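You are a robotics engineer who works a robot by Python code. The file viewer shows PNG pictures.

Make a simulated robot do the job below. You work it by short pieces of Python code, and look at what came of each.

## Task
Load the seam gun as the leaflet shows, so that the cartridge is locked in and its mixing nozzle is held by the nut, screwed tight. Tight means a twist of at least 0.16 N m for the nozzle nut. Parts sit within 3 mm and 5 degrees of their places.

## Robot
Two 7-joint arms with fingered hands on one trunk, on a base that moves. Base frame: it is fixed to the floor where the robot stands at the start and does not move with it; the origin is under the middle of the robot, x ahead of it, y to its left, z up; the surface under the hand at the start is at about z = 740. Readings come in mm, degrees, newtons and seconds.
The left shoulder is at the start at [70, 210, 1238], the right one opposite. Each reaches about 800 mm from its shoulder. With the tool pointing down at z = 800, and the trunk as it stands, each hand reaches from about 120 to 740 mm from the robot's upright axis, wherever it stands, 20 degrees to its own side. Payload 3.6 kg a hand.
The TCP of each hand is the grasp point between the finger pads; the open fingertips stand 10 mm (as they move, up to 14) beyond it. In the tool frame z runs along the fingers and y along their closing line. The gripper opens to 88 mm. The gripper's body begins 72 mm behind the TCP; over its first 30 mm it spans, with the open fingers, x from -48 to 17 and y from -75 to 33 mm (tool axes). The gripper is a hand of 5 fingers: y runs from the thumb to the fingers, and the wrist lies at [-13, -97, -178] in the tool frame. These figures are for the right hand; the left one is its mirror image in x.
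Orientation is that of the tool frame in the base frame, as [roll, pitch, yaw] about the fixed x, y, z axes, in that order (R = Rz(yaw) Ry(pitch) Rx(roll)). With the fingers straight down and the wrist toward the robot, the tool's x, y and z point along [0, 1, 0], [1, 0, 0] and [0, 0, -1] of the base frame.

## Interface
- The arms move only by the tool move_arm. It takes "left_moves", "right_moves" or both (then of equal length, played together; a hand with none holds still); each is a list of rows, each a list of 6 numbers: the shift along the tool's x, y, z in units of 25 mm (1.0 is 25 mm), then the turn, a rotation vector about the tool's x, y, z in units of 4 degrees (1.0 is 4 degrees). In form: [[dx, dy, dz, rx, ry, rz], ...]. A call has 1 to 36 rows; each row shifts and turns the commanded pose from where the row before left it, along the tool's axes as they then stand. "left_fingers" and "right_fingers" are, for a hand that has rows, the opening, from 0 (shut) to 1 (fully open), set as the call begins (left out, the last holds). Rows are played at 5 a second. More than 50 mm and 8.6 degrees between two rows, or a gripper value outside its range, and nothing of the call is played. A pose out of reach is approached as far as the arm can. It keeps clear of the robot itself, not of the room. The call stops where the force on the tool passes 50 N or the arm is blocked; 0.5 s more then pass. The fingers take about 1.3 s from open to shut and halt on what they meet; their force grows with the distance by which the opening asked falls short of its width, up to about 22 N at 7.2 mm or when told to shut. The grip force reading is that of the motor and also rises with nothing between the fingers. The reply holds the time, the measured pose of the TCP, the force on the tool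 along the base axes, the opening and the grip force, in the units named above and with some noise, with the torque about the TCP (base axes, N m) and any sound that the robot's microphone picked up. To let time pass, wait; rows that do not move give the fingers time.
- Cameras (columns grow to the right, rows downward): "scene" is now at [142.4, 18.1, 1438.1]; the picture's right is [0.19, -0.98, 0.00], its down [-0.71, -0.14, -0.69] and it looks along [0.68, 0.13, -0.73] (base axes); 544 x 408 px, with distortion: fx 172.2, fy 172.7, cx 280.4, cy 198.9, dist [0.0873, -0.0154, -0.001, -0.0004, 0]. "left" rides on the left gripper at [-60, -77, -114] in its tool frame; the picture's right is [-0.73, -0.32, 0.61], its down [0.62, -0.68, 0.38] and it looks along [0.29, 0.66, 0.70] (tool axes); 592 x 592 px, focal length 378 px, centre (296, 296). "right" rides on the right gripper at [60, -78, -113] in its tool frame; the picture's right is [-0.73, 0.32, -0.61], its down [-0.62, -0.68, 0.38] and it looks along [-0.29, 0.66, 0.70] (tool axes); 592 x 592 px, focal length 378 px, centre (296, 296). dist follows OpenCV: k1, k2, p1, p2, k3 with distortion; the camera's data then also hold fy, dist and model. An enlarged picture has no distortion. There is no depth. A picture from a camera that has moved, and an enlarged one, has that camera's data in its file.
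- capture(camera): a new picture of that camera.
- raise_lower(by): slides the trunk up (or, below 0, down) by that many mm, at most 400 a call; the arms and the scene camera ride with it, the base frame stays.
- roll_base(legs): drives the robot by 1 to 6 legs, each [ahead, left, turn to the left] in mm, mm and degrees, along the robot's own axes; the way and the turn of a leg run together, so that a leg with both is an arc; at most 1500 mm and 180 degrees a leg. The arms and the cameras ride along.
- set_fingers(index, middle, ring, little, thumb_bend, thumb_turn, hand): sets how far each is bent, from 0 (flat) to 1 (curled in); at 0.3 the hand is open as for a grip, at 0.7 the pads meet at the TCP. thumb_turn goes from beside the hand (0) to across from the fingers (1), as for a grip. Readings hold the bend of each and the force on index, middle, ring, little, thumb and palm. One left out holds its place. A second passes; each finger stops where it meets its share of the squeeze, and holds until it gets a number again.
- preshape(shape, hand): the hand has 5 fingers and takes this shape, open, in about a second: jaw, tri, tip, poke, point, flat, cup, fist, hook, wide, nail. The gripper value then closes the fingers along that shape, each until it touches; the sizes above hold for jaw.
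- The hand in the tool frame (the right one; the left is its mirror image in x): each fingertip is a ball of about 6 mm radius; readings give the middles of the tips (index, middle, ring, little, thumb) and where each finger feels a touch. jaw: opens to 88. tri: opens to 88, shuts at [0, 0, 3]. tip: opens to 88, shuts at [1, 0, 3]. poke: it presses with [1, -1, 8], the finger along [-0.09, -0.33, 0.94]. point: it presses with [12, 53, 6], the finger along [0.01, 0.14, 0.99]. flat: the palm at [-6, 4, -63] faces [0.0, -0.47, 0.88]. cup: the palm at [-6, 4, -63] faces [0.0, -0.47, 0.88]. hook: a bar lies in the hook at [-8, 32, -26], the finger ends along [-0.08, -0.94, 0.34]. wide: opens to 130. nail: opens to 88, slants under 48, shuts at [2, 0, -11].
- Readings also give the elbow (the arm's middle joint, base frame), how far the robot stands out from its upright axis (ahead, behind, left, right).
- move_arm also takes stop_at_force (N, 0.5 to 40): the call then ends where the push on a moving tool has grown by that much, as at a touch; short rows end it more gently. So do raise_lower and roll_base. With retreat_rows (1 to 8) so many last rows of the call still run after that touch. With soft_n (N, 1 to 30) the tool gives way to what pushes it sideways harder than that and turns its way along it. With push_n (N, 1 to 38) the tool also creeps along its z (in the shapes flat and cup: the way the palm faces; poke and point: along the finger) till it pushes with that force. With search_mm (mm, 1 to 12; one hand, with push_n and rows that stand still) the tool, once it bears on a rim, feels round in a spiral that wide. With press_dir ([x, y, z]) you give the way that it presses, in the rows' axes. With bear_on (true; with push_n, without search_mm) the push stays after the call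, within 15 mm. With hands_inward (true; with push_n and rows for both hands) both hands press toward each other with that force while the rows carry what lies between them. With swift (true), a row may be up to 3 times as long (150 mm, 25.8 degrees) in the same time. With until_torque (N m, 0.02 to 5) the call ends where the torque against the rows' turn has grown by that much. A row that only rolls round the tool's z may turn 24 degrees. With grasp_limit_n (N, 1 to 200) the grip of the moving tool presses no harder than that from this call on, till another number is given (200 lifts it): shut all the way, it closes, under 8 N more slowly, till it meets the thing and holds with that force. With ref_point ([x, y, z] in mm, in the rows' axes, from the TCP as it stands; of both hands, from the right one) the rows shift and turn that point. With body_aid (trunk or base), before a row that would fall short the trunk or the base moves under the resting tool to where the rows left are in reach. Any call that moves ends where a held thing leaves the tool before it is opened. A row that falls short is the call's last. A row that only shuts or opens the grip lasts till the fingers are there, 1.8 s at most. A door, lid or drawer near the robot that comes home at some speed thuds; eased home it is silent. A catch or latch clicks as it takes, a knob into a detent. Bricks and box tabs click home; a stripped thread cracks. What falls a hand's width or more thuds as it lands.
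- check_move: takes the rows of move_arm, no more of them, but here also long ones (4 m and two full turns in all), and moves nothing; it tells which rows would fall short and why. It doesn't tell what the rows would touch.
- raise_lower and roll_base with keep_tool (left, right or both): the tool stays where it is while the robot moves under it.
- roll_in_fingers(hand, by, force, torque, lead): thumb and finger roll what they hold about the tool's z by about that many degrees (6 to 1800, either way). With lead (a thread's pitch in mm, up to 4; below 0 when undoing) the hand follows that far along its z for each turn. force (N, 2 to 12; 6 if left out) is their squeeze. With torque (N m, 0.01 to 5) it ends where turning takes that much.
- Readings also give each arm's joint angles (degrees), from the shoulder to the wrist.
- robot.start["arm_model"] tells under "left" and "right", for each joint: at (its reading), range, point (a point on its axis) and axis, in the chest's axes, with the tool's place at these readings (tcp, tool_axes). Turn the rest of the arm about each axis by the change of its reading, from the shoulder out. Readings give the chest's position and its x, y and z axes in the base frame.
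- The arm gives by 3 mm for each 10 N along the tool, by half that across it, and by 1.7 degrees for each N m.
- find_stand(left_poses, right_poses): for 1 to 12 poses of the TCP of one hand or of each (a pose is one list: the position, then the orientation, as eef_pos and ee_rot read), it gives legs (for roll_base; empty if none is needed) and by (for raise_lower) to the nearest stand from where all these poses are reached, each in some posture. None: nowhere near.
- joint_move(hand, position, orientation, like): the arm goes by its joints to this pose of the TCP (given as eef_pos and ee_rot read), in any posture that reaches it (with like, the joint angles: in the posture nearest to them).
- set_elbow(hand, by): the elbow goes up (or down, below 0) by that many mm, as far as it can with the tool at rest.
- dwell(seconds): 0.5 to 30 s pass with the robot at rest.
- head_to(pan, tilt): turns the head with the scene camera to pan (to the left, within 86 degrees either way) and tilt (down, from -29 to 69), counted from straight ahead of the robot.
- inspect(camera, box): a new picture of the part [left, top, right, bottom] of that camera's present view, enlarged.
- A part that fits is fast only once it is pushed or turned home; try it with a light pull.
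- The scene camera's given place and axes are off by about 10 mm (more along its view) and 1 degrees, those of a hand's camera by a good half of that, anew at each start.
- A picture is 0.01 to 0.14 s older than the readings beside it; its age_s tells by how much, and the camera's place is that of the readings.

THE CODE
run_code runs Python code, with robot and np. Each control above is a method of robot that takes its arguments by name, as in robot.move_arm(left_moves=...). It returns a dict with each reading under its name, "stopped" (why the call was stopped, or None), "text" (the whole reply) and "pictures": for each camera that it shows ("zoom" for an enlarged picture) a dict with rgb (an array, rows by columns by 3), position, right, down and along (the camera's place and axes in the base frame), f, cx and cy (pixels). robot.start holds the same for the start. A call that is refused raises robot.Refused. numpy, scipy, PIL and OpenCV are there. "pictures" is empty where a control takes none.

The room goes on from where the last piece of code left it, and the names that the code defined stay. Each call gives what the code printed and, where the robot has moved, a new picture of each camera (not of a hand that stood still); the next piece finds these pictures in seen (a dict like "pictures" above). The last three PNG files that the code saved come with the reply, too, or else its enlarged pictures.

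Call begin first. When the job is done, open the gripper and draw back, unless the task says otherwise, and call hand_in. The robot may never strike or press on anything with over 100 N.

Request:
begin()

```text
The code runs in /workdir/runs/start0.
time_s: 0.0
left_eef_pos: [456.4, 339.2, 1161.4]
left_ee_rot: [180.0, 0.0, 89.9]
left_wrist_force: [0.2, -0.4, -0.6]
left_moment: [0.0, -0.01, -0.03]
left_width: 87.6
left_gripper_force: 0.1
left_shape: jaw
left_bend: [0.3, 0.3, 0.3, 0.3, 0.3, 0.97]
left_finger forces: [0.1, 0.0, 0.1, 0.0, 0.0, 0.0]
left_fingertips: [[-6.0, 49.0, 2.4], [8.7, 50.6, 3.8], [22.9, 50.0, -0.2], [35.6, 49.3, -16.0], [0.3, -49.5, 1.4]]
left_joint angles: [75.2, 82.9, -53.3, 123.3, 77.0, -80.7, 39.5]
left_elbow: [135.2, 512.7, 1239.4]
right_eef_pos: [516.9, -162.0, 1111.7]
right_ee_rot: [-179.8, 0.1, 89.9]
right_wrist_force: [0.3, -0.4, -0.4]
right_moment: [0.0, -0.02, 0.02]
right_width: 87.6
right_gripper_force: 0.0
right_shape: jaw
right_bend: [0.3, 0.3, 0.3, 0.3, 0.3, 0.97]
right_finger forces: [0.0, 0.1, 0.1, 0.0, 0.0, 0.0]
right_fingertips: [[4.5, 49.3, 2.3], [-8.8, 50.0, 3.0], [-23.7, 49.6, -0.5], [-36.4, 47.8, -15.2], [0.3, -49.8, 1.4]]
right_joint angles: [96.6, 51.4, -87.4, 119.0, 62.9, -80.9, 69.4]
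right_elbow: [282.0, -431.3, 1262.2]
trunk travel left (down, up): [-773.0, 167.0]
robot x, y, heading: [-1.2, 0.4, -0.2]
stands out: [582.0, 267.0, 581.0, 494.0]
chest position: [2.1, 2.0, 1238.2]
chest axes: [[1.0, 0.0, -0.0024], [0.0, 1.0, -0.0006], [0.0024, 0.0006, 1.0]]
head pan, tilt: [11.0, 46.4]
at 0 s; pictures: scene, right, left
```

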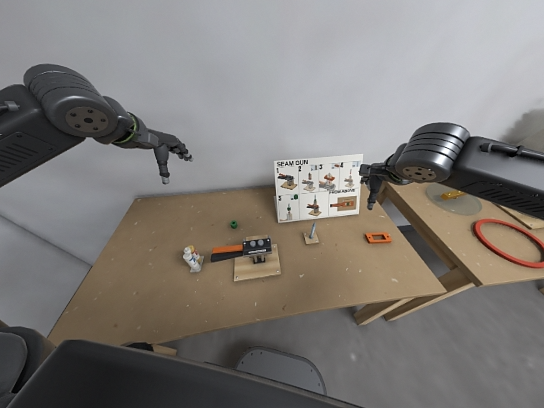

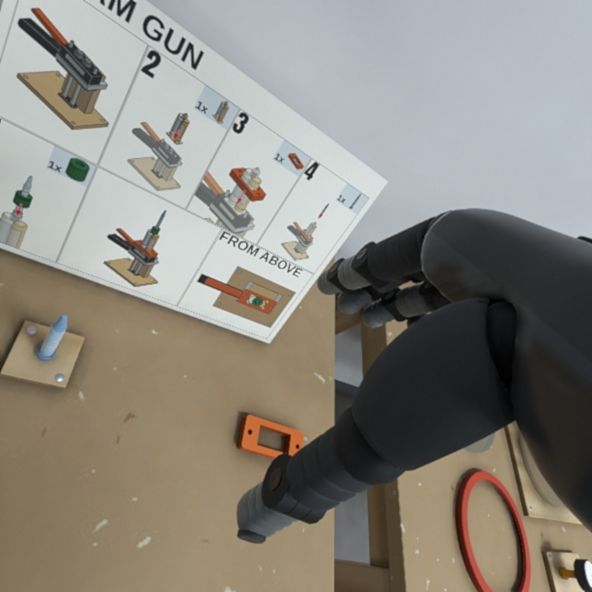

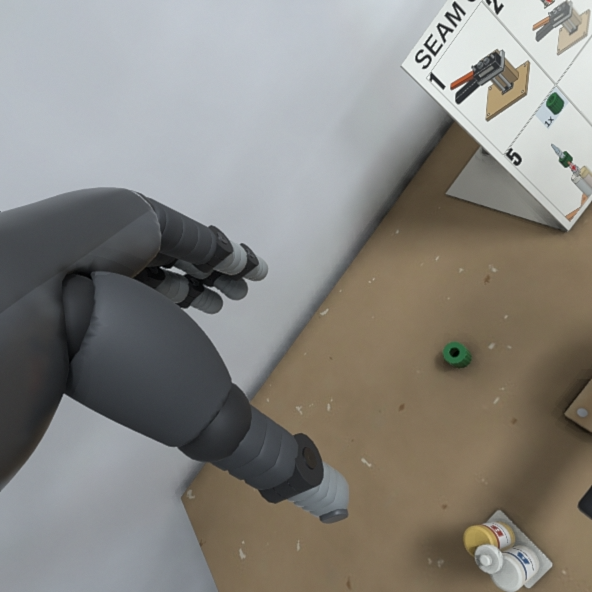

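```python
from PIL import Image
def sv(p,name):
    Image.fromarray(p['rgb']).save(name)
print(robot.start.keys())
r=robot.inspect(camera='scene',box=[270,148,370,228])
p=r['pictures']['zoom']; print(p['rgb'].shape, {k:v for k,v in p.items() if k!='rgb'})
r=robot.inspect(camera='right',box=[0,0,200,200])
r=robot.inspect(camera='right',box=[180,80,390,290])
print(r['text'])
```

```text
dict_keys(['stopped', 'text', 'time_s', 'left_eef_pos', 'left_ee_rot', 'left_wrist_force', 'left_moment', 'left_width', 'left_gripper_force', 'left_shape', 'left_bend', 'left_finger forces', 'left_fingertips', 'left_joint angles', 'left_elbow', 'right_eef_pos', 'right_ee_rot', 'right_wrist_force', 'right_moment', 'right_width', 'right_gripper_force', 'right_shape', 'right_bend', 'right_finger forces', 'right_fingertips', 'right_joint angles', 'right_elbow', 'trunk travel left (down, up)', 'robot x, y, heading', 'stands out', 'chest position', 'chest axes', 'head pan, tilt', 'pictures', 'arm_model'])
(410, 544, 3) {'position': array([ 142.4,   18.1, 1438.1]), 'right': array([ 1.906e-01, -9.817e-01,  1.000e-04]), 'down': array([-0.7119, -0.1383, -0.6885]), 'along': array([ 0.6759,  0.1311, -0.7253]), 'f': 889.8, 'cx': 72.1, 'cy': 260.1, 'age_s': 0.114}
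2.82 times; it has an f, cx and cy of its own
at 0 s; pictures: 002_zoom.png, 003_zoom.png, 004_zoom.png
```

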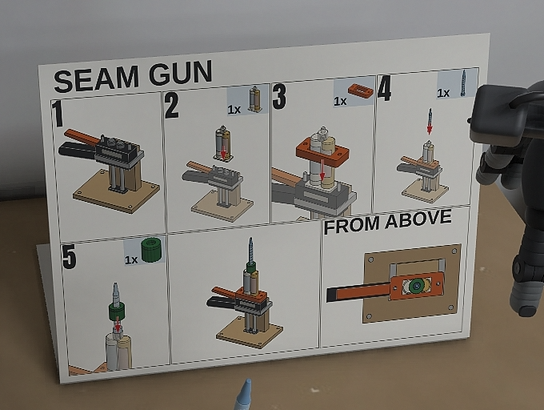

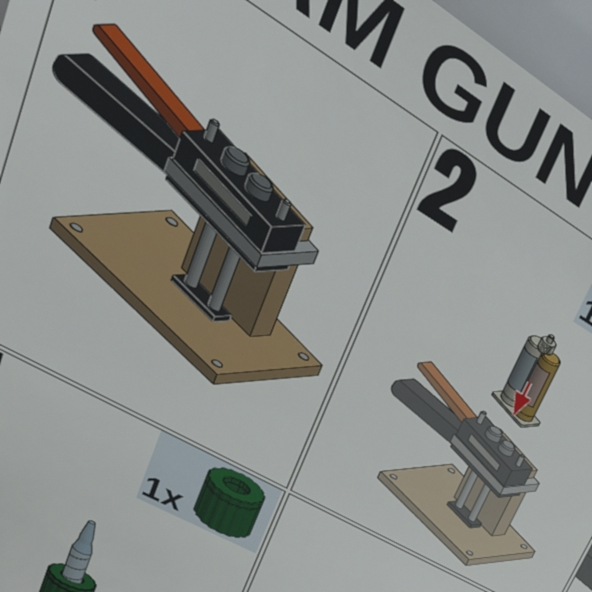

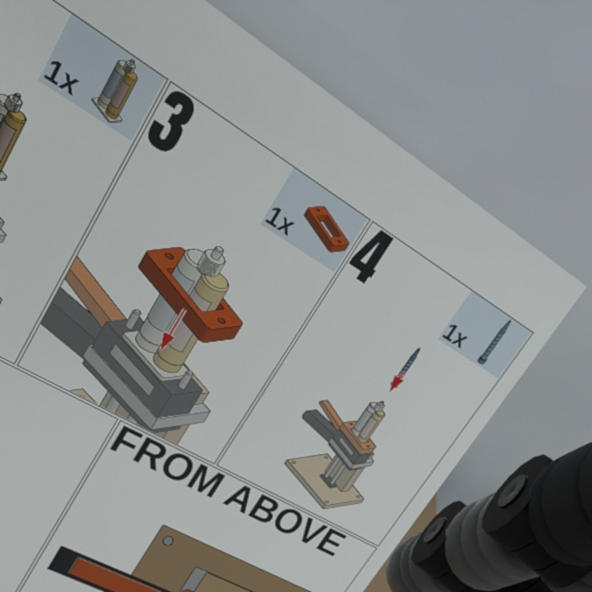

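```python
r=robot.inspect(camera='right',box=[180,220,320,360])
r=robot.inspect(camera='right',box=[0,130,200,330])
r=robot.inspect(camera='scene',box=[170,205,300,295])
```

```text
at 0 s; pictures: 005_zoom.png, 006_zoom.png, 007_zoom.png
```

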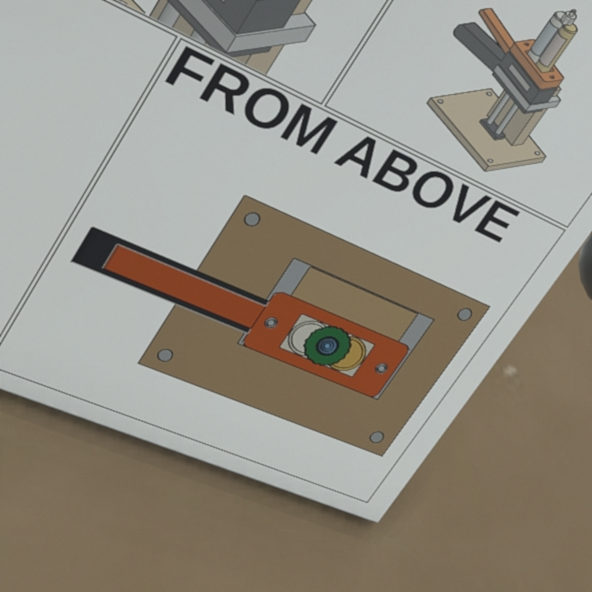

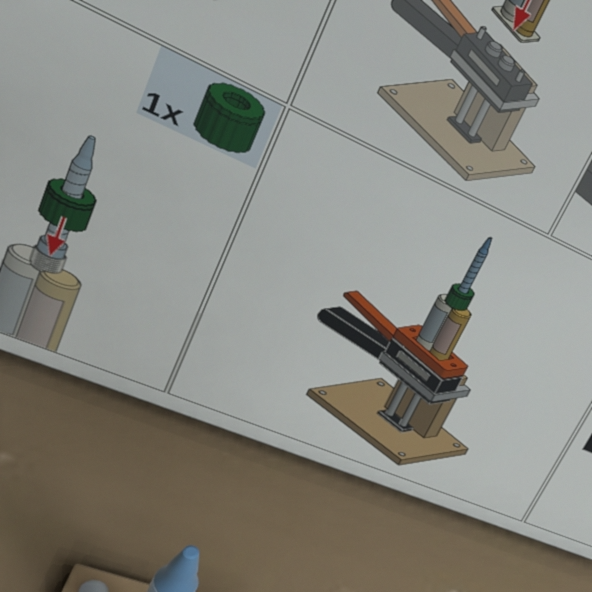

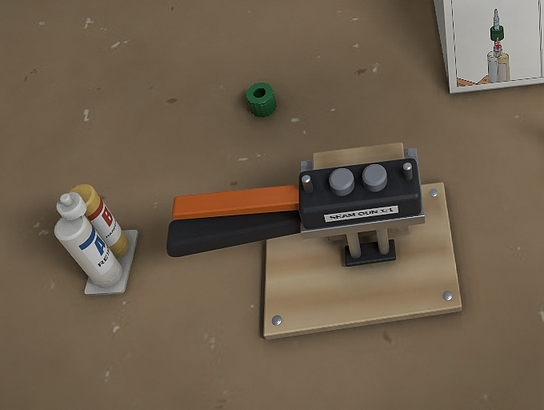

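```python
r=robot.inspect(camera='left',box=[450,490,560,592])
r=robot.inspect(camera='right',box=[0,300,100,400])
r=robot.inspect(camera='right',box=[220,390,320,490])
print(robot.start['arm_model'])
```

```text
{'left': {'at': [75.24, 82.87, -53.32, 123.32, 76.95, -80.75, 39.52], 'range': [[-66.0, 170.0], [-23.0, 147.0], [-147.0, 147.0], [2.0, 144.0], [-164.0, 164.0], [-81.0, 81.0], [-172.0, 172.0]], 'point': [[67.1, 141.6, 0.4], [67.1, 209.6, 0.4], [78.1, 300.9, -2.4], [130.7, 511.1, 2.0], [213.9, 475.1, 38.2], [353.2, 350.6, 103.9], [386.5, 350.7, 60.1]], 'axis': [[0.0, -1.0, -0.0006], [0.2525, -0.0006, 0.9676], [-0.12, -0.9923, 0.0307], [0.371, -0.0736, -0.9257], [-0.7036, 0.6284, -0.3319], [-0.5067, -0.7711, -0.3857], [-0.6049, -0.0008, 0.7963]], 'slides': [False, False, False, False, False, False, False], 'tcp': [450.8, 338.2, -73.6], 'tool_axes': [[-0.0001, 1.0, 0.0009], [1.0, 0.0001, 0.0039], [0.0039, 0.0009, -1.0]]}, 'right': {'at': [96.58, 51.39, -87.39, 119.0, 62.88, -80.93, 69.41], 'range': [[-66.0, 170.0], [-23.0, 147.0], [-147.0, 147.0], [2.0, 144.0], [-164.0, 164.0], [-81.0, 81.0], [-172.0, 172.0]], 'point': [[67.1, -143.1, 0.2], [67.1, -211.0, 0.2], [124.1, -282.9, 6.9], [279.6, -432.6, 26.4], [341.0, -357.6, 38.1], [414.9, -174.6, 54.8], [448.1, -174.7, 11.0]], 'axis': [[0.0, -1.0, -0.0006], [0.117, 0.0006, -0.9931], [0.6197, -0.7815, 0.0725], [-0.1522, -0.029, 0.9879], [0.373, 0.924, 0.0846], [0.7453, -0.3527, 0.5659], [0.6046, -0.0005, -0.7965]], 'slides': [False, False, False, False, False, False, False], 'tcp': [512.4, -162.1, -122.6], 'tool_axes': [[0.0011, 1.0, 0.0002], [1.0, -0.0011, 0.0035], [0.0035, 0.0002, -1.0]]}}
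at 0 s; pictures: 008_zoom.png, 009_zoom.png, 010_zoom.png
```

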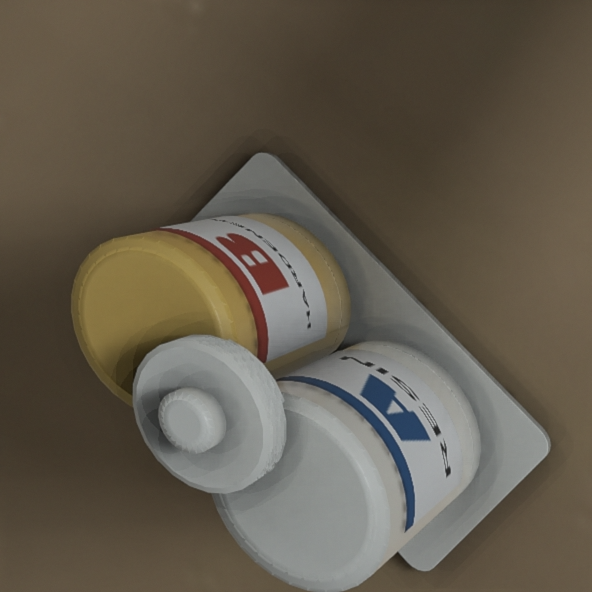

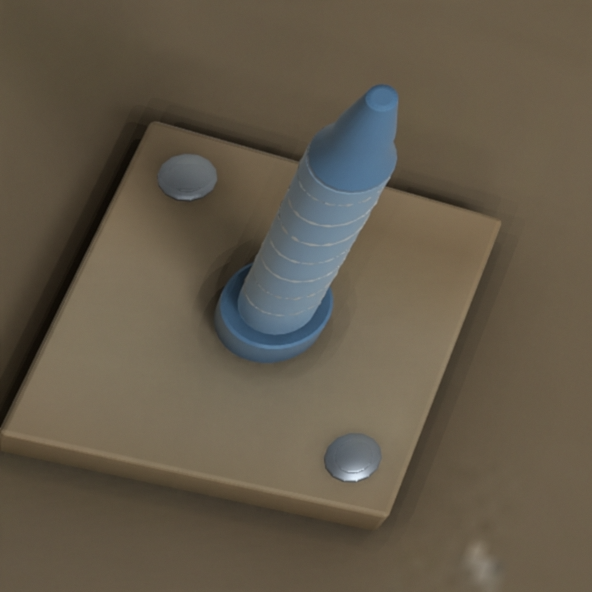

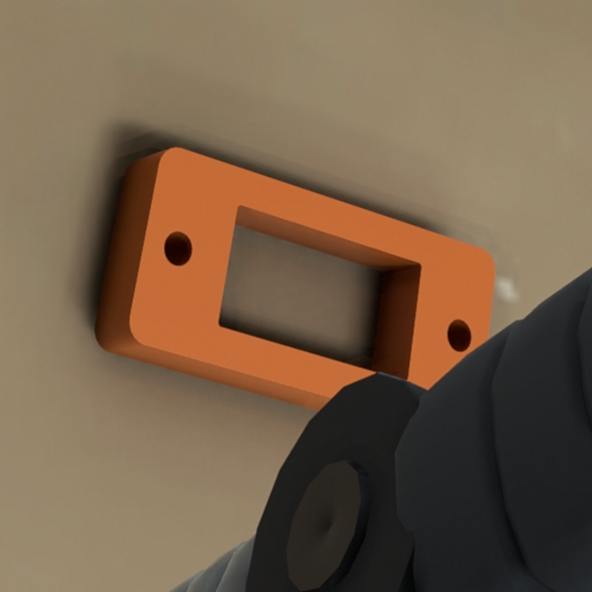

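```python
import cv2, time
from scipy.spatial.transform import Rotation as Rot
np.set_printoptions(precision=2,suppress=True,linewidth=150)
S=robot.start
print({k:v for k,v in S['pictures']['scene'].items() if k!='rgb'})
print({k:v for k,v in S['pictures']['left'].items() if k!='rgb'})
def ray(p,u,v):
    if 'dist' in p and p['dist'] is not None:
        K=np.array([[p['f'],0,p['cx']],[0,p.get('fy',p['f']),p['cy']],[0,0,1.]])
        x,y=cv2.undistortPoints(np.array([[[u,v]]],float),K,np.array(p['dist'],float))[0,0]
    else:
        x=(u-p['cx'])/p['f']; y=(v-p['cy'])/p['f']
    d=np.array(p['along'])+x*np.array(p['right'])+y*np.array(p['down'])
    return np.array(p['position'],float), d/np.linalg.norm(d)
def onz(p,u,v,z):
    o,d=ray(p,u,v); return o+d*(z-o[2])/d[2]
def tri(obs):
    A=np.zeros((3,3));b=np.zeros(3);R=[]
    for p,u,v in obs:
        o,d=ray(p,u,v); M=np.eye(3)-np.outer(d,d); A+=M;b+=M@o;R.append((o,M))
    X=np.linalg.solve(A,b)
    return X,[round(float(np.linalg.norm(M@(X-o))),2) for o,M in R]
def proj(p,X):
    d=np.array(X,float)-p['position']
    c=np.array([d@p['right'],d@p['down'],d@p['along']])
    if 'dist' in p and p['dist'] is not None:
        K=np.array([[p['f'],0,p['cx']],[0,p.get('fy',p['f']),p['cy']],[0,0,1.]])
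        return cv2.projectPoints(c[None],np.zeros(3),np.zeros(3),K,np.array(p['dist'],float))[0][0,0]
    return np.array([p['cx']+p['f']*c[0]/c[2],p['cy']+p['f']*c[1]/c[2]])
sc=S['pictures']['scene'];L0=S['pictures']['left'];R0=S['pictures']['right']
print('nut',tri([(sc,233.5,222.5),(L0,455,352)]))
print('cart tip',tri([(sc,187,249.5),(L0,485,563)]))
print('nozzle tip',tri([(sc,315,221),(R0,64,316)]))
print('plate hole',tri([(sc,369,237),(R0,250,432)]))
for n,(u,v) in dict(base_fl=(234,281),base_fr=(281,274),base_br=(277,243)).items(): print(n,onz(sc,u,v,750))
```

```text
{'position': array([ 142.4,   18.1, 1438.1]), 'right': array([ 0.19, -0.98,  0.  ]), 'down': array([-0.71, -0.14, -0.69]), 'along': array([ 0.68,  0.13, -0.73]), 'f': 172.2, 'cx': 280.4, 'cy': 198.9, 'fy': 172.7, 'dist': array([ 0.09, -0.02, -0.  , -0.  ,  0.  ]), 'model': 'radial', 'age_s': 0.114}
{'position': array([ 378.9,  280.3, 1274.1]), 'right': array([-0.32, -0.73, -0.61]), 'down': array([-0.68,  0.62, -0.38]), 'along': array([ 0.66,  0.29, -0.7 ]), 'f': 377.7, 'cx': 296.0, 'cy': 296.0, 'age_s': 0.127}
nut (array([579.11, 322.23, 772.77]), [7.72, 7.72])
cart tip (array([381.12, 404.49, 850.62]), [2.08, 2.08])
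nozzle tip (array([591.89, -49.46, 844.11]), [8.61, 8.61])
plate hole (array([ 624.04, -299.82,  764.91]), [14.44, 14.44])
base_fl [336.35 232.18 750.  ]
base_fr [392.79  64.19 750.  ]
base_br [517.88 106.16 750.  ]
at 0 s; pictures: none, as the robot has not moved
```

```python
st={k:v for k,v in S.items()}
def upd(r):
    global st
    for k,v in r.items():
        if k not in('pictures',): st[k]=v
    return r
def Rm(e): return Rot.from_euler('xyz',e,degrees=True).as_matrix()
def eul(R): return Rot.from_matrix(R).as_euler('xyz',degrees=True)
def pose(h): return np.array(st[h+'_eef_pos'],float), Rm(st[h+'_ee_rot'])
def Rz(a): return Rot.from_euler('z',a,degrees=True).as_matrix()
def Rx(a): return Rot.from_euler('x',a,degrees=True).as_matrix()
def Ry(a): return Rot.from_euler('y',a,degrees=True).as_matrix()
RD=np.array([[0,1,0],[1,0,0],[0,0,-1.]])
def down(yaw=0): return Rz(yaw)@RD
def mkrows(p0,R0_,p1,R1,step=30,astep=6,n=None):
    rv=Rot.from_matrix(R0_.T@R1).as_rotvec(degrees=True)
    d=np.array(p1,float)-p0
    if n is None: n=int(max(1,np.ceil(np.linalg.norm(d)/step),np.ceil(np.linalg.norm(rv)/astep)))
    rows=[];R=R0_.copy();dR=Rot.from_rotvec(rv/n,degrees=True).as_matrix()
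    for i in range(n):
        rows.append(list(R.T@(d/n)/25)+list(rv/n/4)); R=R@dR
    return [[float(x) for x in r] for r in rows]
def brief(h,r=None):
    print(h,'t',st['time_s'],'pos',st[h+'_eef_pos'],'rot',st[h+'_ee_rot'],'F',st[h+'_wrist_force'],'M',st[h+'_moment'],'w',st[h+'_width'],'g',st[h+'_gripper_force'],'ff',st[h+'_finger forces'],'stop',st.get('stopped'))
def goto(h,p1,R1=None,step=30,astep=6,hold=0,fingers=None,quiet=False,**kw):
    p0,R0_=pose(h)
    if R1 is None: R1=R0_
    rows=mkrows(p0,R0_,p1,R1,step,astep)+[[0.]*6]*hold
    r=None
    while rows:
        a={h+'_moves':rows[:36]}; rows=rows[36:]
        if fingers is not None: a[h+'_fingers']=fingers
        r=upd(robot.move_arm(**a,**kw))
        if r['stopped']: break
    if not quiet: brief(h)
    return r
def chk(h,p1,R1):
    p0,R0_=pose(h)
    rows=mkrows(p0,R0_,p1,R1,45,8)
    return robot.check_move(**{h+'_moves':rows})['text']
print(chk('left',[330,120,1050],down(0)))
r=goto('left',[400,190,1080],down(0))
print(r['text']); print(r['pictures'].keys())
```

```text
left hand would fall short: row 4, 5, 6, 7 (row 4: joint 4, 6 at its end (1 is at the shoulder); short by 33.0 mm and 0.0 degrees; the last pose is in reach with the trunk moved by 150.0 mm; with body_aid the robot looks for a place from which the rows are in reach)
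left fingertips at the last pose, as now bent (base frame): [[378.0, 115.0, 1049.0], [379.0, 129.0, 1048.0], [379.0, 143.0, 1051.0], [377.0, 156.0, 1067.0], [279.0, 120.0, 1050.0]]
left t 2.5 pos [405.5, 207.2, 1090.9] rot [-179.9, 0.0, 89.9] F [-0.7, -1.0, -0.5] M [-0.01, -0.01, 0.03] w 87.6 g 0.1 ff [0.0, 0.0, 0.0, 0.0, 0.1, 0.0] stop None
time_s: 2.5
left_eef_pos: [405.5, 207.2, 1090.9]
left_ee_rot: [-179.9, 0.0, 89.9]
left_wrist_force: [-0.7, -1.0, -0.5]
left_moment: [-0.01, -0.01, 0.03]
left_width: 87.6
left_gripper_force: 0.1
left_shape: jaw
left_bend: [0.3, 0.3, 0.3, 0.3, 0.3, 0.97]
left_finger forces: [0.0, 0.0, 0.0, 0.0, 0.1, 0.0]
left_fingertips: [[-6.0, 49.0, 2.4], [8.7, 50.6, 3.8], [22.9, 50.0, -0.2], [35.6, 49.3, -16.0], [0.3, -49.5, 1.4]]
left_joint angles: [91.0, 71.0, -88.2, 144.7, 56.7, -81.4, 76.1]
left_elbow: [199.4, 488.4, 1260.6]
left hand out of reach, approached as far as the arm can: row 6 (row 6: joint 4, 6 at its end (1 is at the shoulder); short by 21.0 mm and 0.0 degrees)
right_eef_pos: [516.8, -162.3, 1111.8]
right_ee_rot: [-179.8, 0.1, 89.9]
right_wrist_force: [0.0, -0.4, 0.7]
right_moment: [0.0, 0.0, 0.02]
right_width: 87.6
right_gripper_force: 0.1
right_shape: jaw
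right_bend: [0.3, 0.3, 0.3, 0.3, 0.3, 0.97]
right_finger forces: [0.0, 0.0, 0.1, 0.0, 0.1, 0.1]
right_fingertips: [[4.5, 49.3, 2.3], [-8.8, 50.0, 3.0], [-23.7, 49.6, -0.5], [-36.4, 47.8, -15.2], [0.3, -49.8, 1.4]]
right_joint angles: [92.0, 51.5, -85.8, 119.6, 59.4, -80.8, 69.8]
right_elbow: [280.5, -431.6, 1266.5]
left joints allow a turn about the tool's z of: [150.0, 0.0]
trunk travel left (down, up): [-773.0, 167.0]
robot x, y, heading: [-1.2, 0.4, -0.2]
stands out: [582.0, 267.0, 550.0, 496.0]
chest position: [3.3, 0.7, 1256.6]
chest axes: [[1.0, 0.0, -0.0024], [0.0, 1.0, -0.0003], [0.0024, 0.0003, 1.0]]
head pan, tilt: [11.0, 46.4]
dict_keys([])
at 2 s; pictures: scene, left
```

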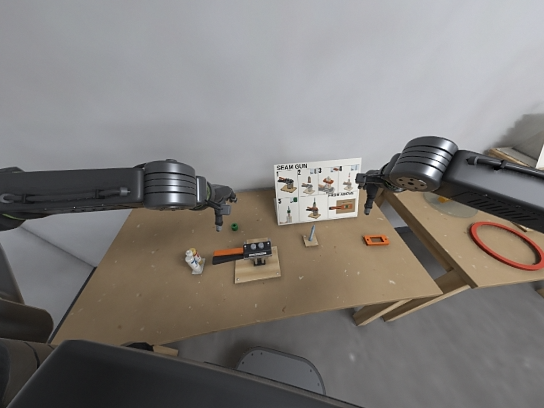

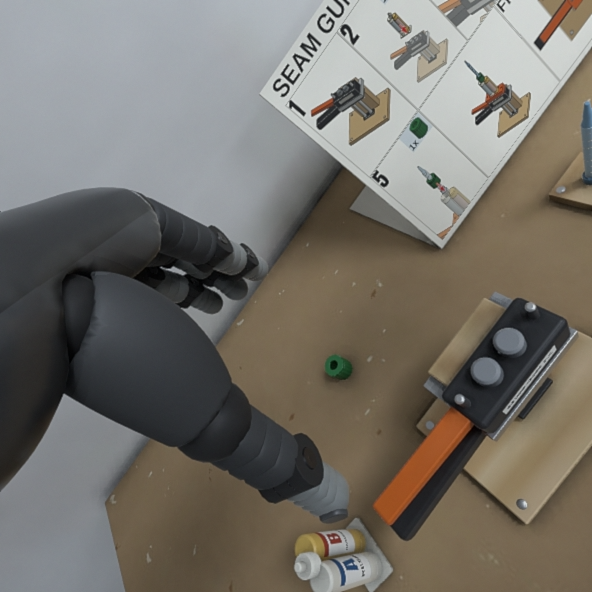

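```python
views=[]
def cap(h,name=None):
    r=upd(robot.capture(camera=h)); p=r['pictures'][h]
    if h!='scene':
        p['tp'],p['tR']=pose(h)
    p['cam']=h
    views.append(p)
    if name: sv(p,name)
    return p
def zoom(h,box,name=None):
    r=upd(robot.inspect(camera=h,box=[int(b) for b in box])); p=r['pictures']['zoom']
    if h!='scene': p['tp'],p['tR']=pose(h)
    p['cam']=h
    if name: sv(p,name)
    return p
r=robot.capture(camera='left'); print(r['text']); print(r.keys())
a0=cap('left')
za0=zoom('left',[420,280,592,452])
print(chk('left',[400,190,1000],down(0)))
print(chk('left',[400,170,980],down(-40)))
print(chk('left',[400,190,980],down(30)))
```

```text
taken
dict_keys(['stopped', 'text', 'taken', 'pictures'])
left hand would fall short: row 1 (row 1: joint 4, 6 at its end (1 is at the shoulder); short by 31.0 mm and 0.0 degrees; another posture of the arm reaches the last pose; with body_aid the robot looks for a place from which the rows are in reach)
left fingertips at the last pose, as now bent (base frame): [[450.0, 185.0, 997.0], [451.0, 199.0, 996.0], [450.0, 213.0, 999.0], [448.0, 226.0, 1015.0], [351.0, 189.0, 998.0]]
every row is in reach
left fingertips at the last pose, as now bent (base frame): [[435.0, 134.0, 977.0], [445.0, 144.0, 976.0], [454.0, 155.0, 979.0], [461.0, 166.0, 995.0], [362.0, 201.0, 978.0]]
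left hand would fall short: row 1 (row 1: joint 4, 6 at its end (1 is at the shoulder); short by 28.0 mm and 8.0 degrees; another posture of the arm reaches the last pose; with body_aid the robot looks for a place from which the rows are in reach)
left fingertips at the last pose, as now bent (base frame): [[445.0, 210.0, 977.0], [439.0, 222.0, 976.0], [432.0, 234.0, 979.0], [424.0, 245.0, 995.0], [357.0, 164.0, 978.0]]
at 2 s; pictures: scene, 016_zoom.png
```

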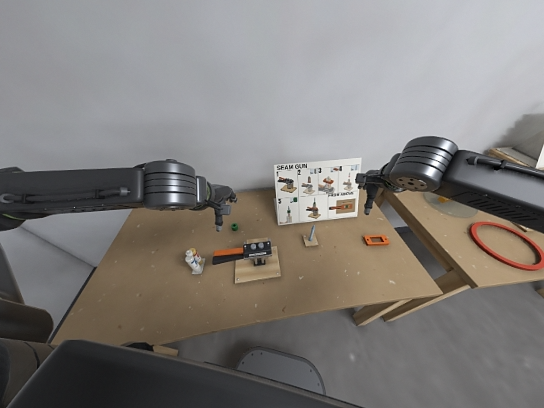

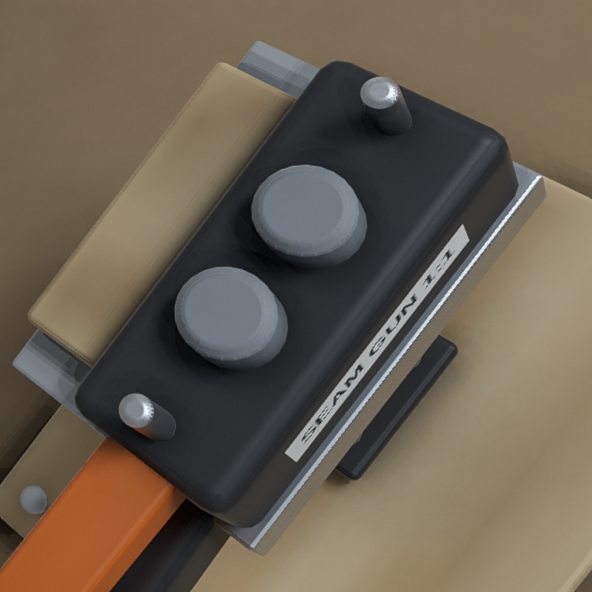

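```python
r=goto('left',[400,190,1010],down(-35))
a1=cap('left','a1.png')
r=goto('left',[440,220,1010],down(-80))
a2=cap('left','a2.png')
print(st['left_joint angles'])
```

```text
left t 4.2 pos [401.3, 189.4, 1009.0] rot [-179.9, -0.2, 55.2] F [-0.6, -0.5, 0.5] M [0.02, 0.01, -0.01] w 87.6 g 0.1 ff [0.0, 0.1, 0.0, 0.1, 0.0, 0.1] stop None
left t 6.3 pos [437.9, 220.3, 1010.1] rot [179.8, 0.2, 10.0] F [0.5, 0.1, 0.6] M [0.02, 0.0, 0.0] w 87.6 g 0.0 ff [0.0, 0.1, 0.1, 0.0, 0.0, 0.0] stop None
[79.9, 70.4, -89.7, 112.1, 110.4, -55.1, -48.1]
at 6 s; pictures: scene, left, a1.png, a2.png
```

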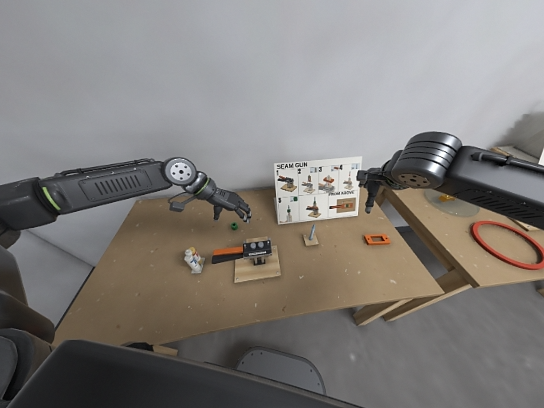

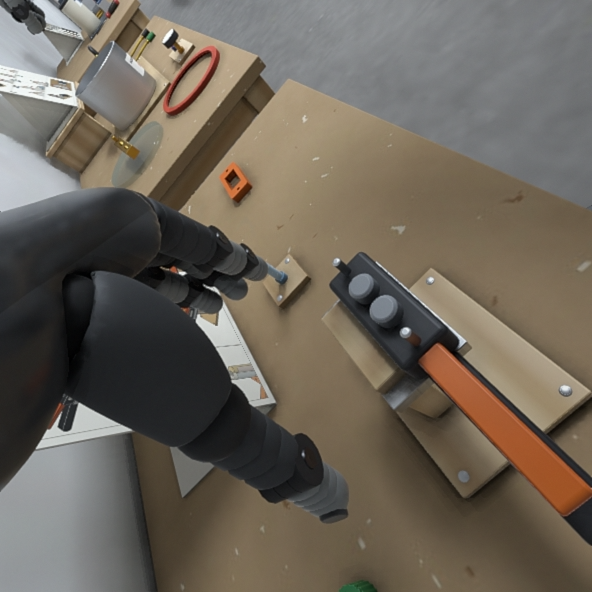

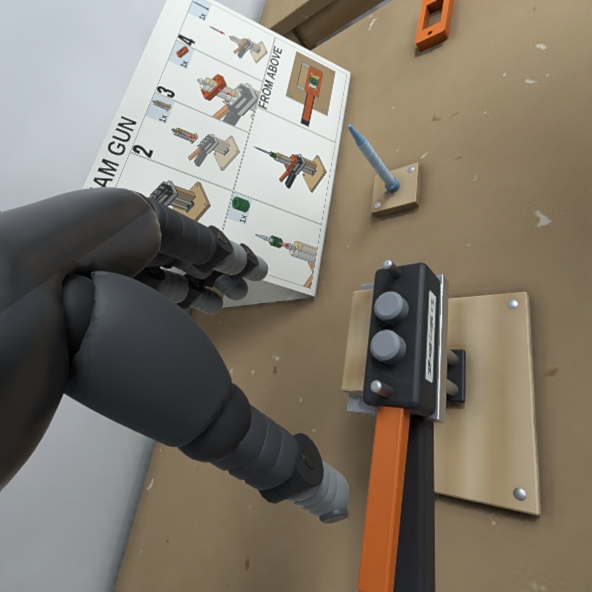

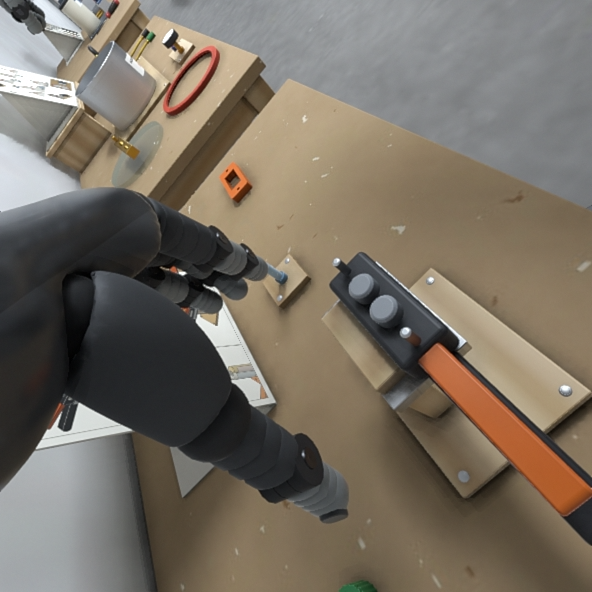

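```python
F=dict(pinR=[(a0,530.5,307),(a1,387,264),(a2,336.5,262.5)],
pinL=[(a0,459.5,399),(a1,376,386),(a2,405,333)],
pisR=[(a0,508,339.5),(a1,389.5,305),(a2,361,286.5)],
pisL=[(a0,486,370.5),(a1,386,344),(a2,383.5,309)],
sFL=[(a0,521.5,503.5),(a1,519.5,494),(a2,565,390.5)],
sFR=[(a1,513,304),(a2,430.5,280)],
sBL=[(a0,429.5,425),(a2,463,477)],
noz=[(a0,588,100),(a1,350,126),(R0,64,316)],
nut=[(a0,336,364),(L0,455,352)],
ctip=[(a0,302,562),(L0,485,563)])
for k,o in F.items(): print(k,tri(o))
for p in (a0,a1,a2):
    print(p['tR'].T@(p['position']-p['tp']), p['tR'].T@p['along'])
```

```text
pinR (array([439.47, 109.12, 925.75]), [1.71, 1.31, 0.47])
pinL (array([414.58, 183.22, 925.06]), [1.86, 1.56, 0.35])
pisR (array([431.66, 133.19, 918.06]), [2.59, 1.88, 0.76])
pisL (array([422.86, 157.73, 918.29]), [2.09, 1.71, 0.51])
sFL (array([357.6 , 210.61, 783.95]), [2.03, 2.06, 0.22])
sFR (array([403.78,  69.73, 781.36]), [0.38, 0.38])
sBL (array([451.11, 243.57, 791.41]), [0.75, 0.75])
noz (array([580.99, -56.73, 876.53]), [5.19, 2.09, 7.12])
nut (array([591.3 , 318.33, 765.14]), [1.87, 1.87])
ctip (array([386.01, 397.87, 862.87]), [3.87, 3.87])
[ -60.53  -75.79 -111.77] [0.29 0.66 0.7 ]
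[ -60.72  -77.8  -113.28] [0.29 0.66 0.7 ]
[ -59.91  -76.11 -112.36] [0.29 0.66 0.7 ]
at 6 s; pictures: none, as the robot has not moved
```

```python
for i in range(4):
    p=robot.capture(camera='left')['pictures']['left']; print(p['position'],np.array(p['along'])*100,np.array(p['right'])*100,p['age_s'])
for i in range(4):
    r=upd(robot.dwell(seconds=0.5)); print(r['left_eef_pos'],r['left_ee_rot'],r['left_wrist_force'],r['time_s'],r['chest position'],r['robot x, y, heading'])
for i in range(2):
    p=robot.capture(camera='left')['pictures']['left']; print(p['position'],np.array(p['along'])*100,np.array(p['right'])*100,p['age_s'])
print(a2['position'],a2['along']*100)
```

```text
[ 366.   285.3 1122.4] [ 39.59 -60.09 -69.44] [-77.23  19.14 -60.58] 0.124
[ 366.   285.3 1122.4] [ 39.59 -60.09 -69.44] [-77.23  19.14 -60.58] 0.124
[ 366.   285.3 1122.4] [ 39.59 -60.09 -69.44] [-77.23  19.14 -60.58] 0.124
[ 366.   285.3 1122.4] [ 39.59 -60.09 -69.44] [-77.23  19.14 -60.58] 0.124
[437.8, 220.2, 1010.0] [179.9, 0.2, 10.0] [-0.4, -0.6, 0.4] 6.8 [3.1, 0.4, 1251.1] [-1.2, 0.4, -0.2]
[437.9, 220.5, 1010.4] [179.9, 0.2, 10.0] [0.3, -0.2, -0.1] 7.3 [3.0, 0.4, 1251.1] [-1.2, 0.4, -0.2]
[437.9, 220.5, 1010.4] [179.9, 0.2, 10.0] [-0.4, -0.1, -0.6] 7.8 [3.0, 0.4, 1251.1] [-1.2, 0.4, -0.2]
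[437.9, 220.5, 1010.4] [179.9, 0.2, 10.0] [-0.5, 0.3, 0.0] 8.3 [3.0, 0.4, 1251.1] [-1.2, 0.4, -0.2]
[ 366.   285.2 1122.8] [ 39.64 -59.96 -69.52] [-77.23  19.16 -60.56] 0.104
[ 366.   285.2 1122.8] [ 39.64 -59.96 -69.52] [-77.23  19.16 -60.56] 0.104
[ 366.   285.3 1122.4] [ 39.59 -60.09 -69.44]
at 8 s; pictures: scene
```

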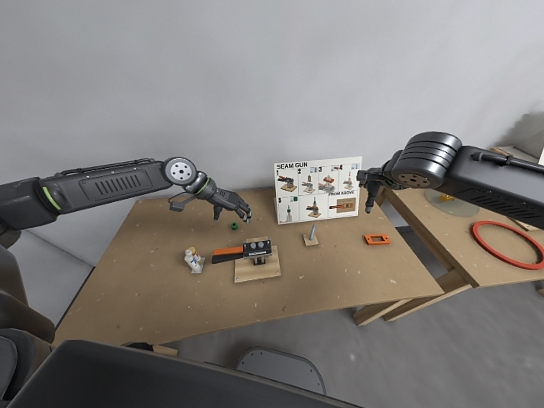

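```python
def settle(t=1.0): return upd(robot.dwell(seconds=t))
LV=[]
LV.append(cap('left'))
for pos,R in [([430,330,1020],down(-75)),([400,400,1000],down(-40)),([380,330,1000],down(-10)),([400,260,1010],Ry(-20)@down(-10))]:
    t=chk('left',pos,R); print(t.split('\n')[0])
    r=goto('left',pos,R); settle()
    LV.append(cap('left'))
im=np.vstack([np.hstack([LV[1]['rgb'],LV[2]['rgb']]),np.hstack([LV[3]['rgb'],LV[4]['rgb']])])
Image.fromarray(im).save('m.png')
p=LV[-1];print(p['tR'].T@(p['position']-p['tp']))
```

```text
every row is in reach
left t 9.8 pos [430.5, 329.1, 1017.4] rot [179.9, 0.2, 15.0] F [0.5, -0.5, -0.2] M [0.02, 0.0, -0.03] w 87.6 g 0.1 ff [0.1, 0.1, 0.1, 0.1, 0.1, 0.1] stop None
every row is in reach
left t 12.4 pos [401.5, 401.4, 1001.0] rot [179.7, 0.0, 50.1] F [0.3, 0.0, 0.3] M [-0.05, 0.0, 0.01] w 87.6 g 0.0 ff [0.0, 0.0, 0.0, 0.0, 0.0, 0.0] stop None
every row is in reach
left t 15.1 pos [379.5, 329.5, 1000.3] rot [-179.7, -0.2, 80.1] F [-0.6, -0.7, -0.3] M [0.03, 0.02, -0.01] w 87.6 g 0.1 ff [0.0, 0.0, 0.0, 0.1, 0.0, 0.1] stop None
left hand would fall short: row 2, 3 (row 2: joint 4 at its end (1 is at the shoulder); short by 17.0 mm and 5.0 degrees; the last pose is in reach with the trunk moved by 50.0 mm; with body_aid the robot looks for a place from which the rows are in reach)
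left t 17.2 pos [391.8, 297.0, 1003.9] rot [170.2, -1.6, 80.4] F [-0.5, -0.9, 1.1] M [0.0, 0.01, 0.01] w 87.6 g 0.0 ff [0.0, 0.1, 0.0, 0.0, 0.1, 0.0] stop None
[ -59.4   -76.15 -112.32]
at 18 s; pictures: scene, left, m.png
```

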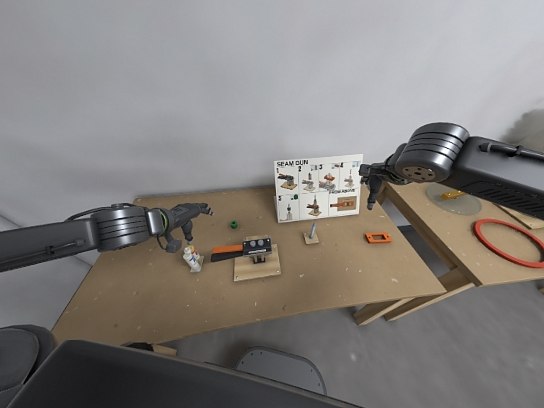

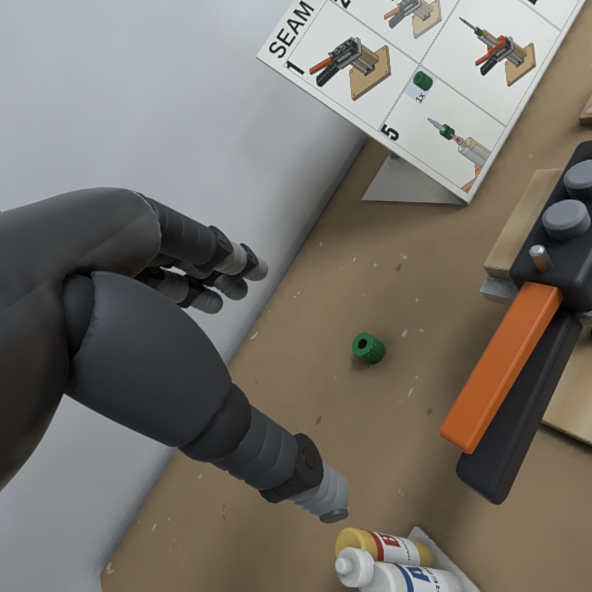

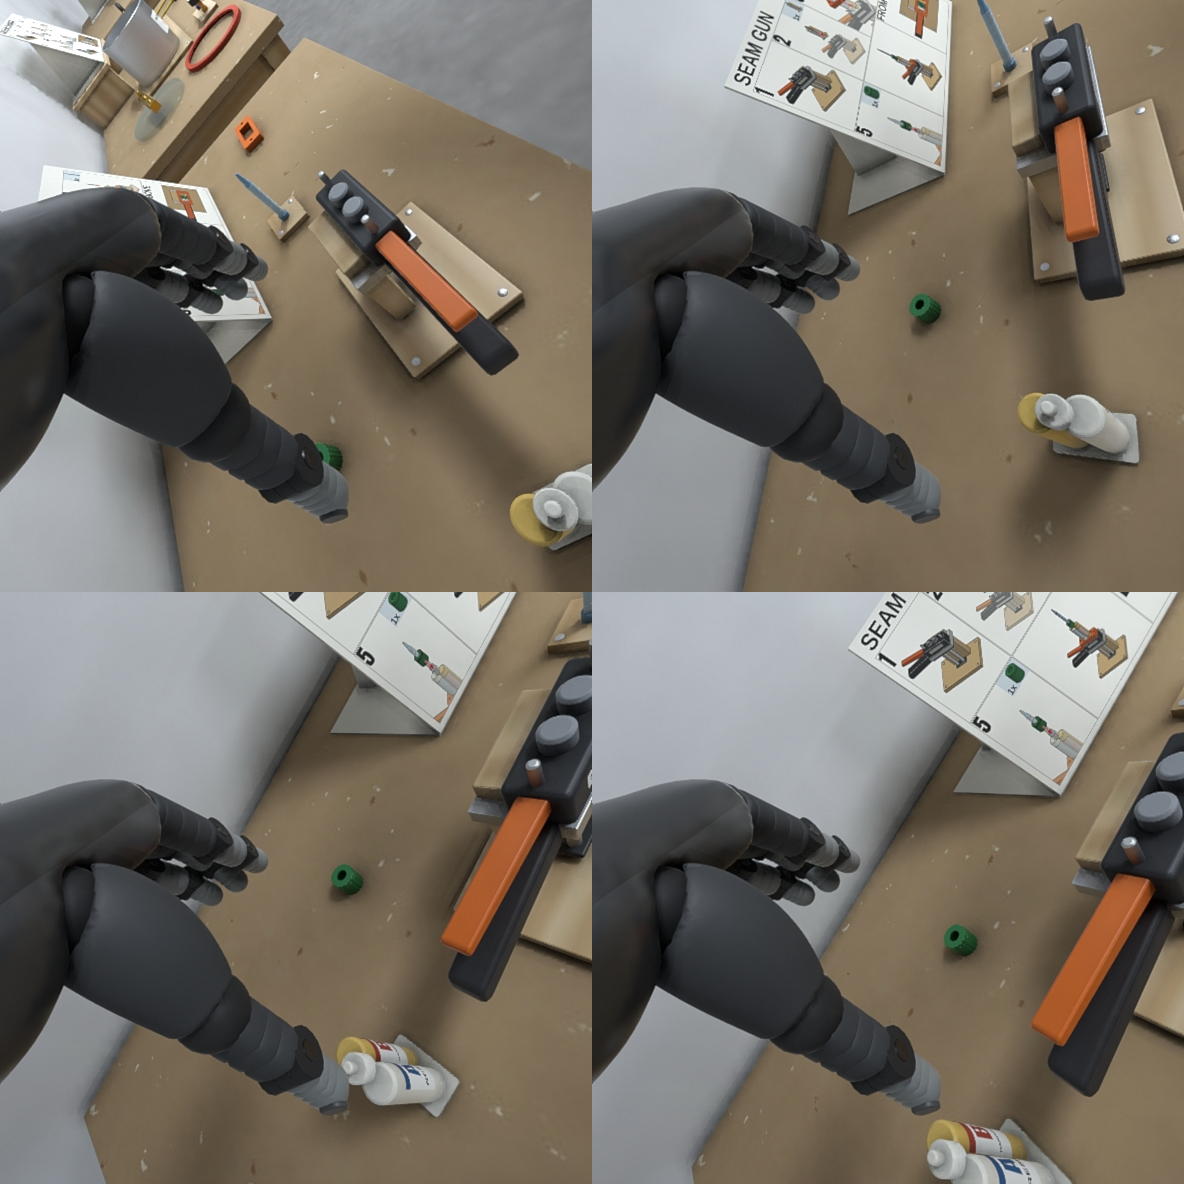

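```python
for p in LV: print(p['tR'].T@(p['position']-p['tp']), p['tR'].T@p['along']*100, p['tR'].T@p['right']*100)
from scipy.optimize import least_squares
sift=cv2.SIFT_create(contrastThreshold=0.01)
def handmask(cam):
    m=np.full((592,592),255,np.uint8)
    poly=np.array([[0,200],[130,178],[230,220],[278,262],[230,325],[260,390],[320,425],[360,490],[345,532],[260,500],[170,455],[70,410],[0,500]],np.int32)
    if cam=='right': poly[:,0]=591-poly[:,0]; poly[:,1]+=15
    cv2.fillPoly(m,[poly],0); m=cv2.erode(m,np.ones((15,15),np.uint8))
    return m
def feats(p):
    if 'kp' not in p:
        g=cv2.cvtColor(p['rgb'],cv2.COLOR_RGB2GRAY)
        g=cv2.resize(g,None,fx=2,fy=2,interpolation=cv2.INTER_CUBIC)
        k,d=sift.detectAndCompute(g,cv2.resize(handmask(p['cam']),None,fx=2,fy=2,interpolation=cv2.INTER_NEAREST))
        p['kp']=(np.array([x.pt for x in k])-0.25+0.5)/2-0.5; p['de']=d
    return p['kp'],p['de']
def camR(p): return np.array([p['right'],p['down'],p['along']]).T
def pairs(V,tol=6):
    out=[]
    bf=cv2.BFMatcher()
    for i in range(len(V)):
        for j in range(i+1,len(V)):
            k1,d1=feats(V[i]);k2,d2=feats(V[j])
            ms=[m for m,n in bf.knnMatch(d1,d2,k=2) if m.distance<0.75*n.distance]
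            c=0
            for m in ms:
                a=k1[m.queryIdx];b=k2[m.trainIdx]
                X,res=tri([(V[i],*a),(V[j],*b)])
                dist=np.linalg.norm(X-V[i]['position'])
                if res[0]<tol and 700<X[2]<1100 and dist<900 and (X-V[i]['position'])@V[i]['along']>100:
                    out.append((i,j,a,b));c+=1
    return out
CAL={'left':np.zeros(6),'right':np.zeros(6)}
def corr(p,c=None):
    if p['cam']=='scene': return p
    if c is None: c=CAL[p['cam']]
    R=camR(p); R2=R@Rot.from_rotvec(c[3:],degrees=True).as_matrix()
    q=dict(p); q['position']=p['position']+R@c[:3]; q['right'],q['down'],q['along']=R2.T
    return q
def fit(V,P,off=0.5):
    I=np.array([x[0] for x in P]);J=np.array([x[1] for x in P])
    A=np.array([x[2] for x in P])+off;B=np.array([x[3] for x in P])+off
    Rs=np.array([camR(p) for p in V]);Os=np.array([p['position'] for p in V]);f=V[0]['f']
    def res(c,prior=True):
        dR=Rot.from_rotvec(c[3:],degrees=True).as_matrix()
        R2=Rs@dR;O=Os+Rs@c[:3]
        da=np.einsum('nij,nj->ni',R2[I],np.c_[(A-296)/f,np.ones(len(A))])
        db=np.einsum('nij,nj->ni',R2[J],np.c_[(B-296)/f,np.ones(len(A))])
        t=O[J]-O[I]
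        e=np.einsum('ni,ni->n',np.cross(da,db),t)
        la=np.einsum('nij,ni->nj',R2[I],np.cross(db,t));lb=np.einsum('nij,ni->nj',R2[J],np.cross(t,da))
        e=e/np.sqrt(la[:,0]**2+la[:,1]**2+lb[:,0]**2+lb[:,1]**2)*f
        return np.r_[e,c[:3]/5*.5,c[3:]/0.6*.5] if prior else e
    s=least_squares(res,np.zeros(6),loss='cauchy',f_scale=0.5)
    e0=res(np.zeros(6),False);e=res(s.x,False)
    print('n',len(e),'med0',np.median(abs(e0)),'med',np.median(abs(e)),'c',s.x,'sd',np.sqrt(np.diag(np.linalg.inv(s.jac.T@s.jac)))*0.5)
    for i in range(len(V)):
        print([ (j,int(((I==i)&(J==j)).sum()),round(float(np.median(e[(I==i)&(J==j)])),2)) for j in range(len(V)) if ((I==i)&(J==j)).sum()>3])
    return s.x
L0['cam']='left';R0['cam']='right'
VL=[L0,a0,a1]+LV
PL=pairs(VL)
cl=fit(VL,PL)
```

```text
[ -59.96  -76.01 -112.32] [28.87 65.81 69.53] [-72.52 -32.39  60.76]
[ -60.84  -76.35 -114.12] [29.22 65.49 69.68] [-72.51 -32.34  60.79]
[ -59.87  -77.52 -114.25] [29.05 65.58 69.67] [-72.46 -32.48  60.79]
[ -59.46  -77.47 -113.  ] [28.86 65.81 69.53] [-72.6  -32.3   60.72]
[ -59.4   -76.15 -112.32] [28.88 65.69 69.66] [-72.48 -32.54  60.73]
n 3231 med0 1.4843678123689787 med 0.535251008348301 c [ 0.65  2.15  0.02 -0.36  1.06 -0.25] sd [0.35 0.32 0.31 0.03 0.02 0.02]
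[(1, 348, 1.1), (2, 46, 0.35), (3, 4, -7.18), (4, 21, -1.15), (5, 81, -0.38), (6, 126, 0.92), (7, 261, 0.01)]
[(2, 193, 0.16), (3, 22, -0.47), (4, 24, 0.11), (5, 112, 0.19), (6, 175, -0.2), (7, 390, -0.22)]
[(3, 54, -0.16), (4, 35, -0.11), (5, 189, -0.5), (6, 69, -0.9), (7, 173, -0.59)]
[(4, 119, -0.14), (5, 30, 0.17), (6, 23, 0.33), (7, 24, -1.1)]
[(5, 69, 0.77), (6, 41, 0.7), (7, 35, -0.07)]
[(6, 119, 0.31), (7, 159, -0.2)]
[(7, 289, -0.97)]
[]
at 18 s; pictures: none, as the robot has not moved
```

```python
CAL['left']=cl
def T(obs,off=0.0): return tri([(corr(p),u+off,v+off) for p,u,v in obs])
for k,o in F.items(): print(k,T(o))
RV=[]
for pos,R in [([520,-200,1020],down(10)),([500,-120,1020],down(50)),([450,20,1040],down(70)),([430,20,1040],down(30)),([480,-280,950],down(30))]:
    t=chk('right',pos,R); print(t.split('\n')[0])
```

```text
pinR (array([439.53, 105.72, 912.53]), [0.25, 0.32, 0.16])
pinL (array([413.36, 182.9 , 912.65]), [0.35, 0.25, 0.34])
pisR (array([431.27, 130.74, 904.55]), [0.7, 0.41, 0.36])
pisL (array([422.02, 156.33, 905.11]), [0.02, 0.03, 0.04])
sFL (array([352.08, 211.3 , 756.64]), [0.67, 0.71, 0.23])
sFR (array([400.98,  64.29, 758.96]), [0.14, 0.14])
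sBL (array([453.28, 245.8 , 755.23]), [0.23, 0.23])
noz (array([579.48, -59.08, 869.91]), [2.75, 1.62, 2.45])
nut (array([582.11, 312.37, 759.86]), [1.7, 1.7])
ctip (array([378.69, 393.32, 858.88]), [4.33, 4.33])
every row is in reach
every row is in reach
every row is in reach
every row is in reach
every row is in reach
at 18 s; pictures: scene
```

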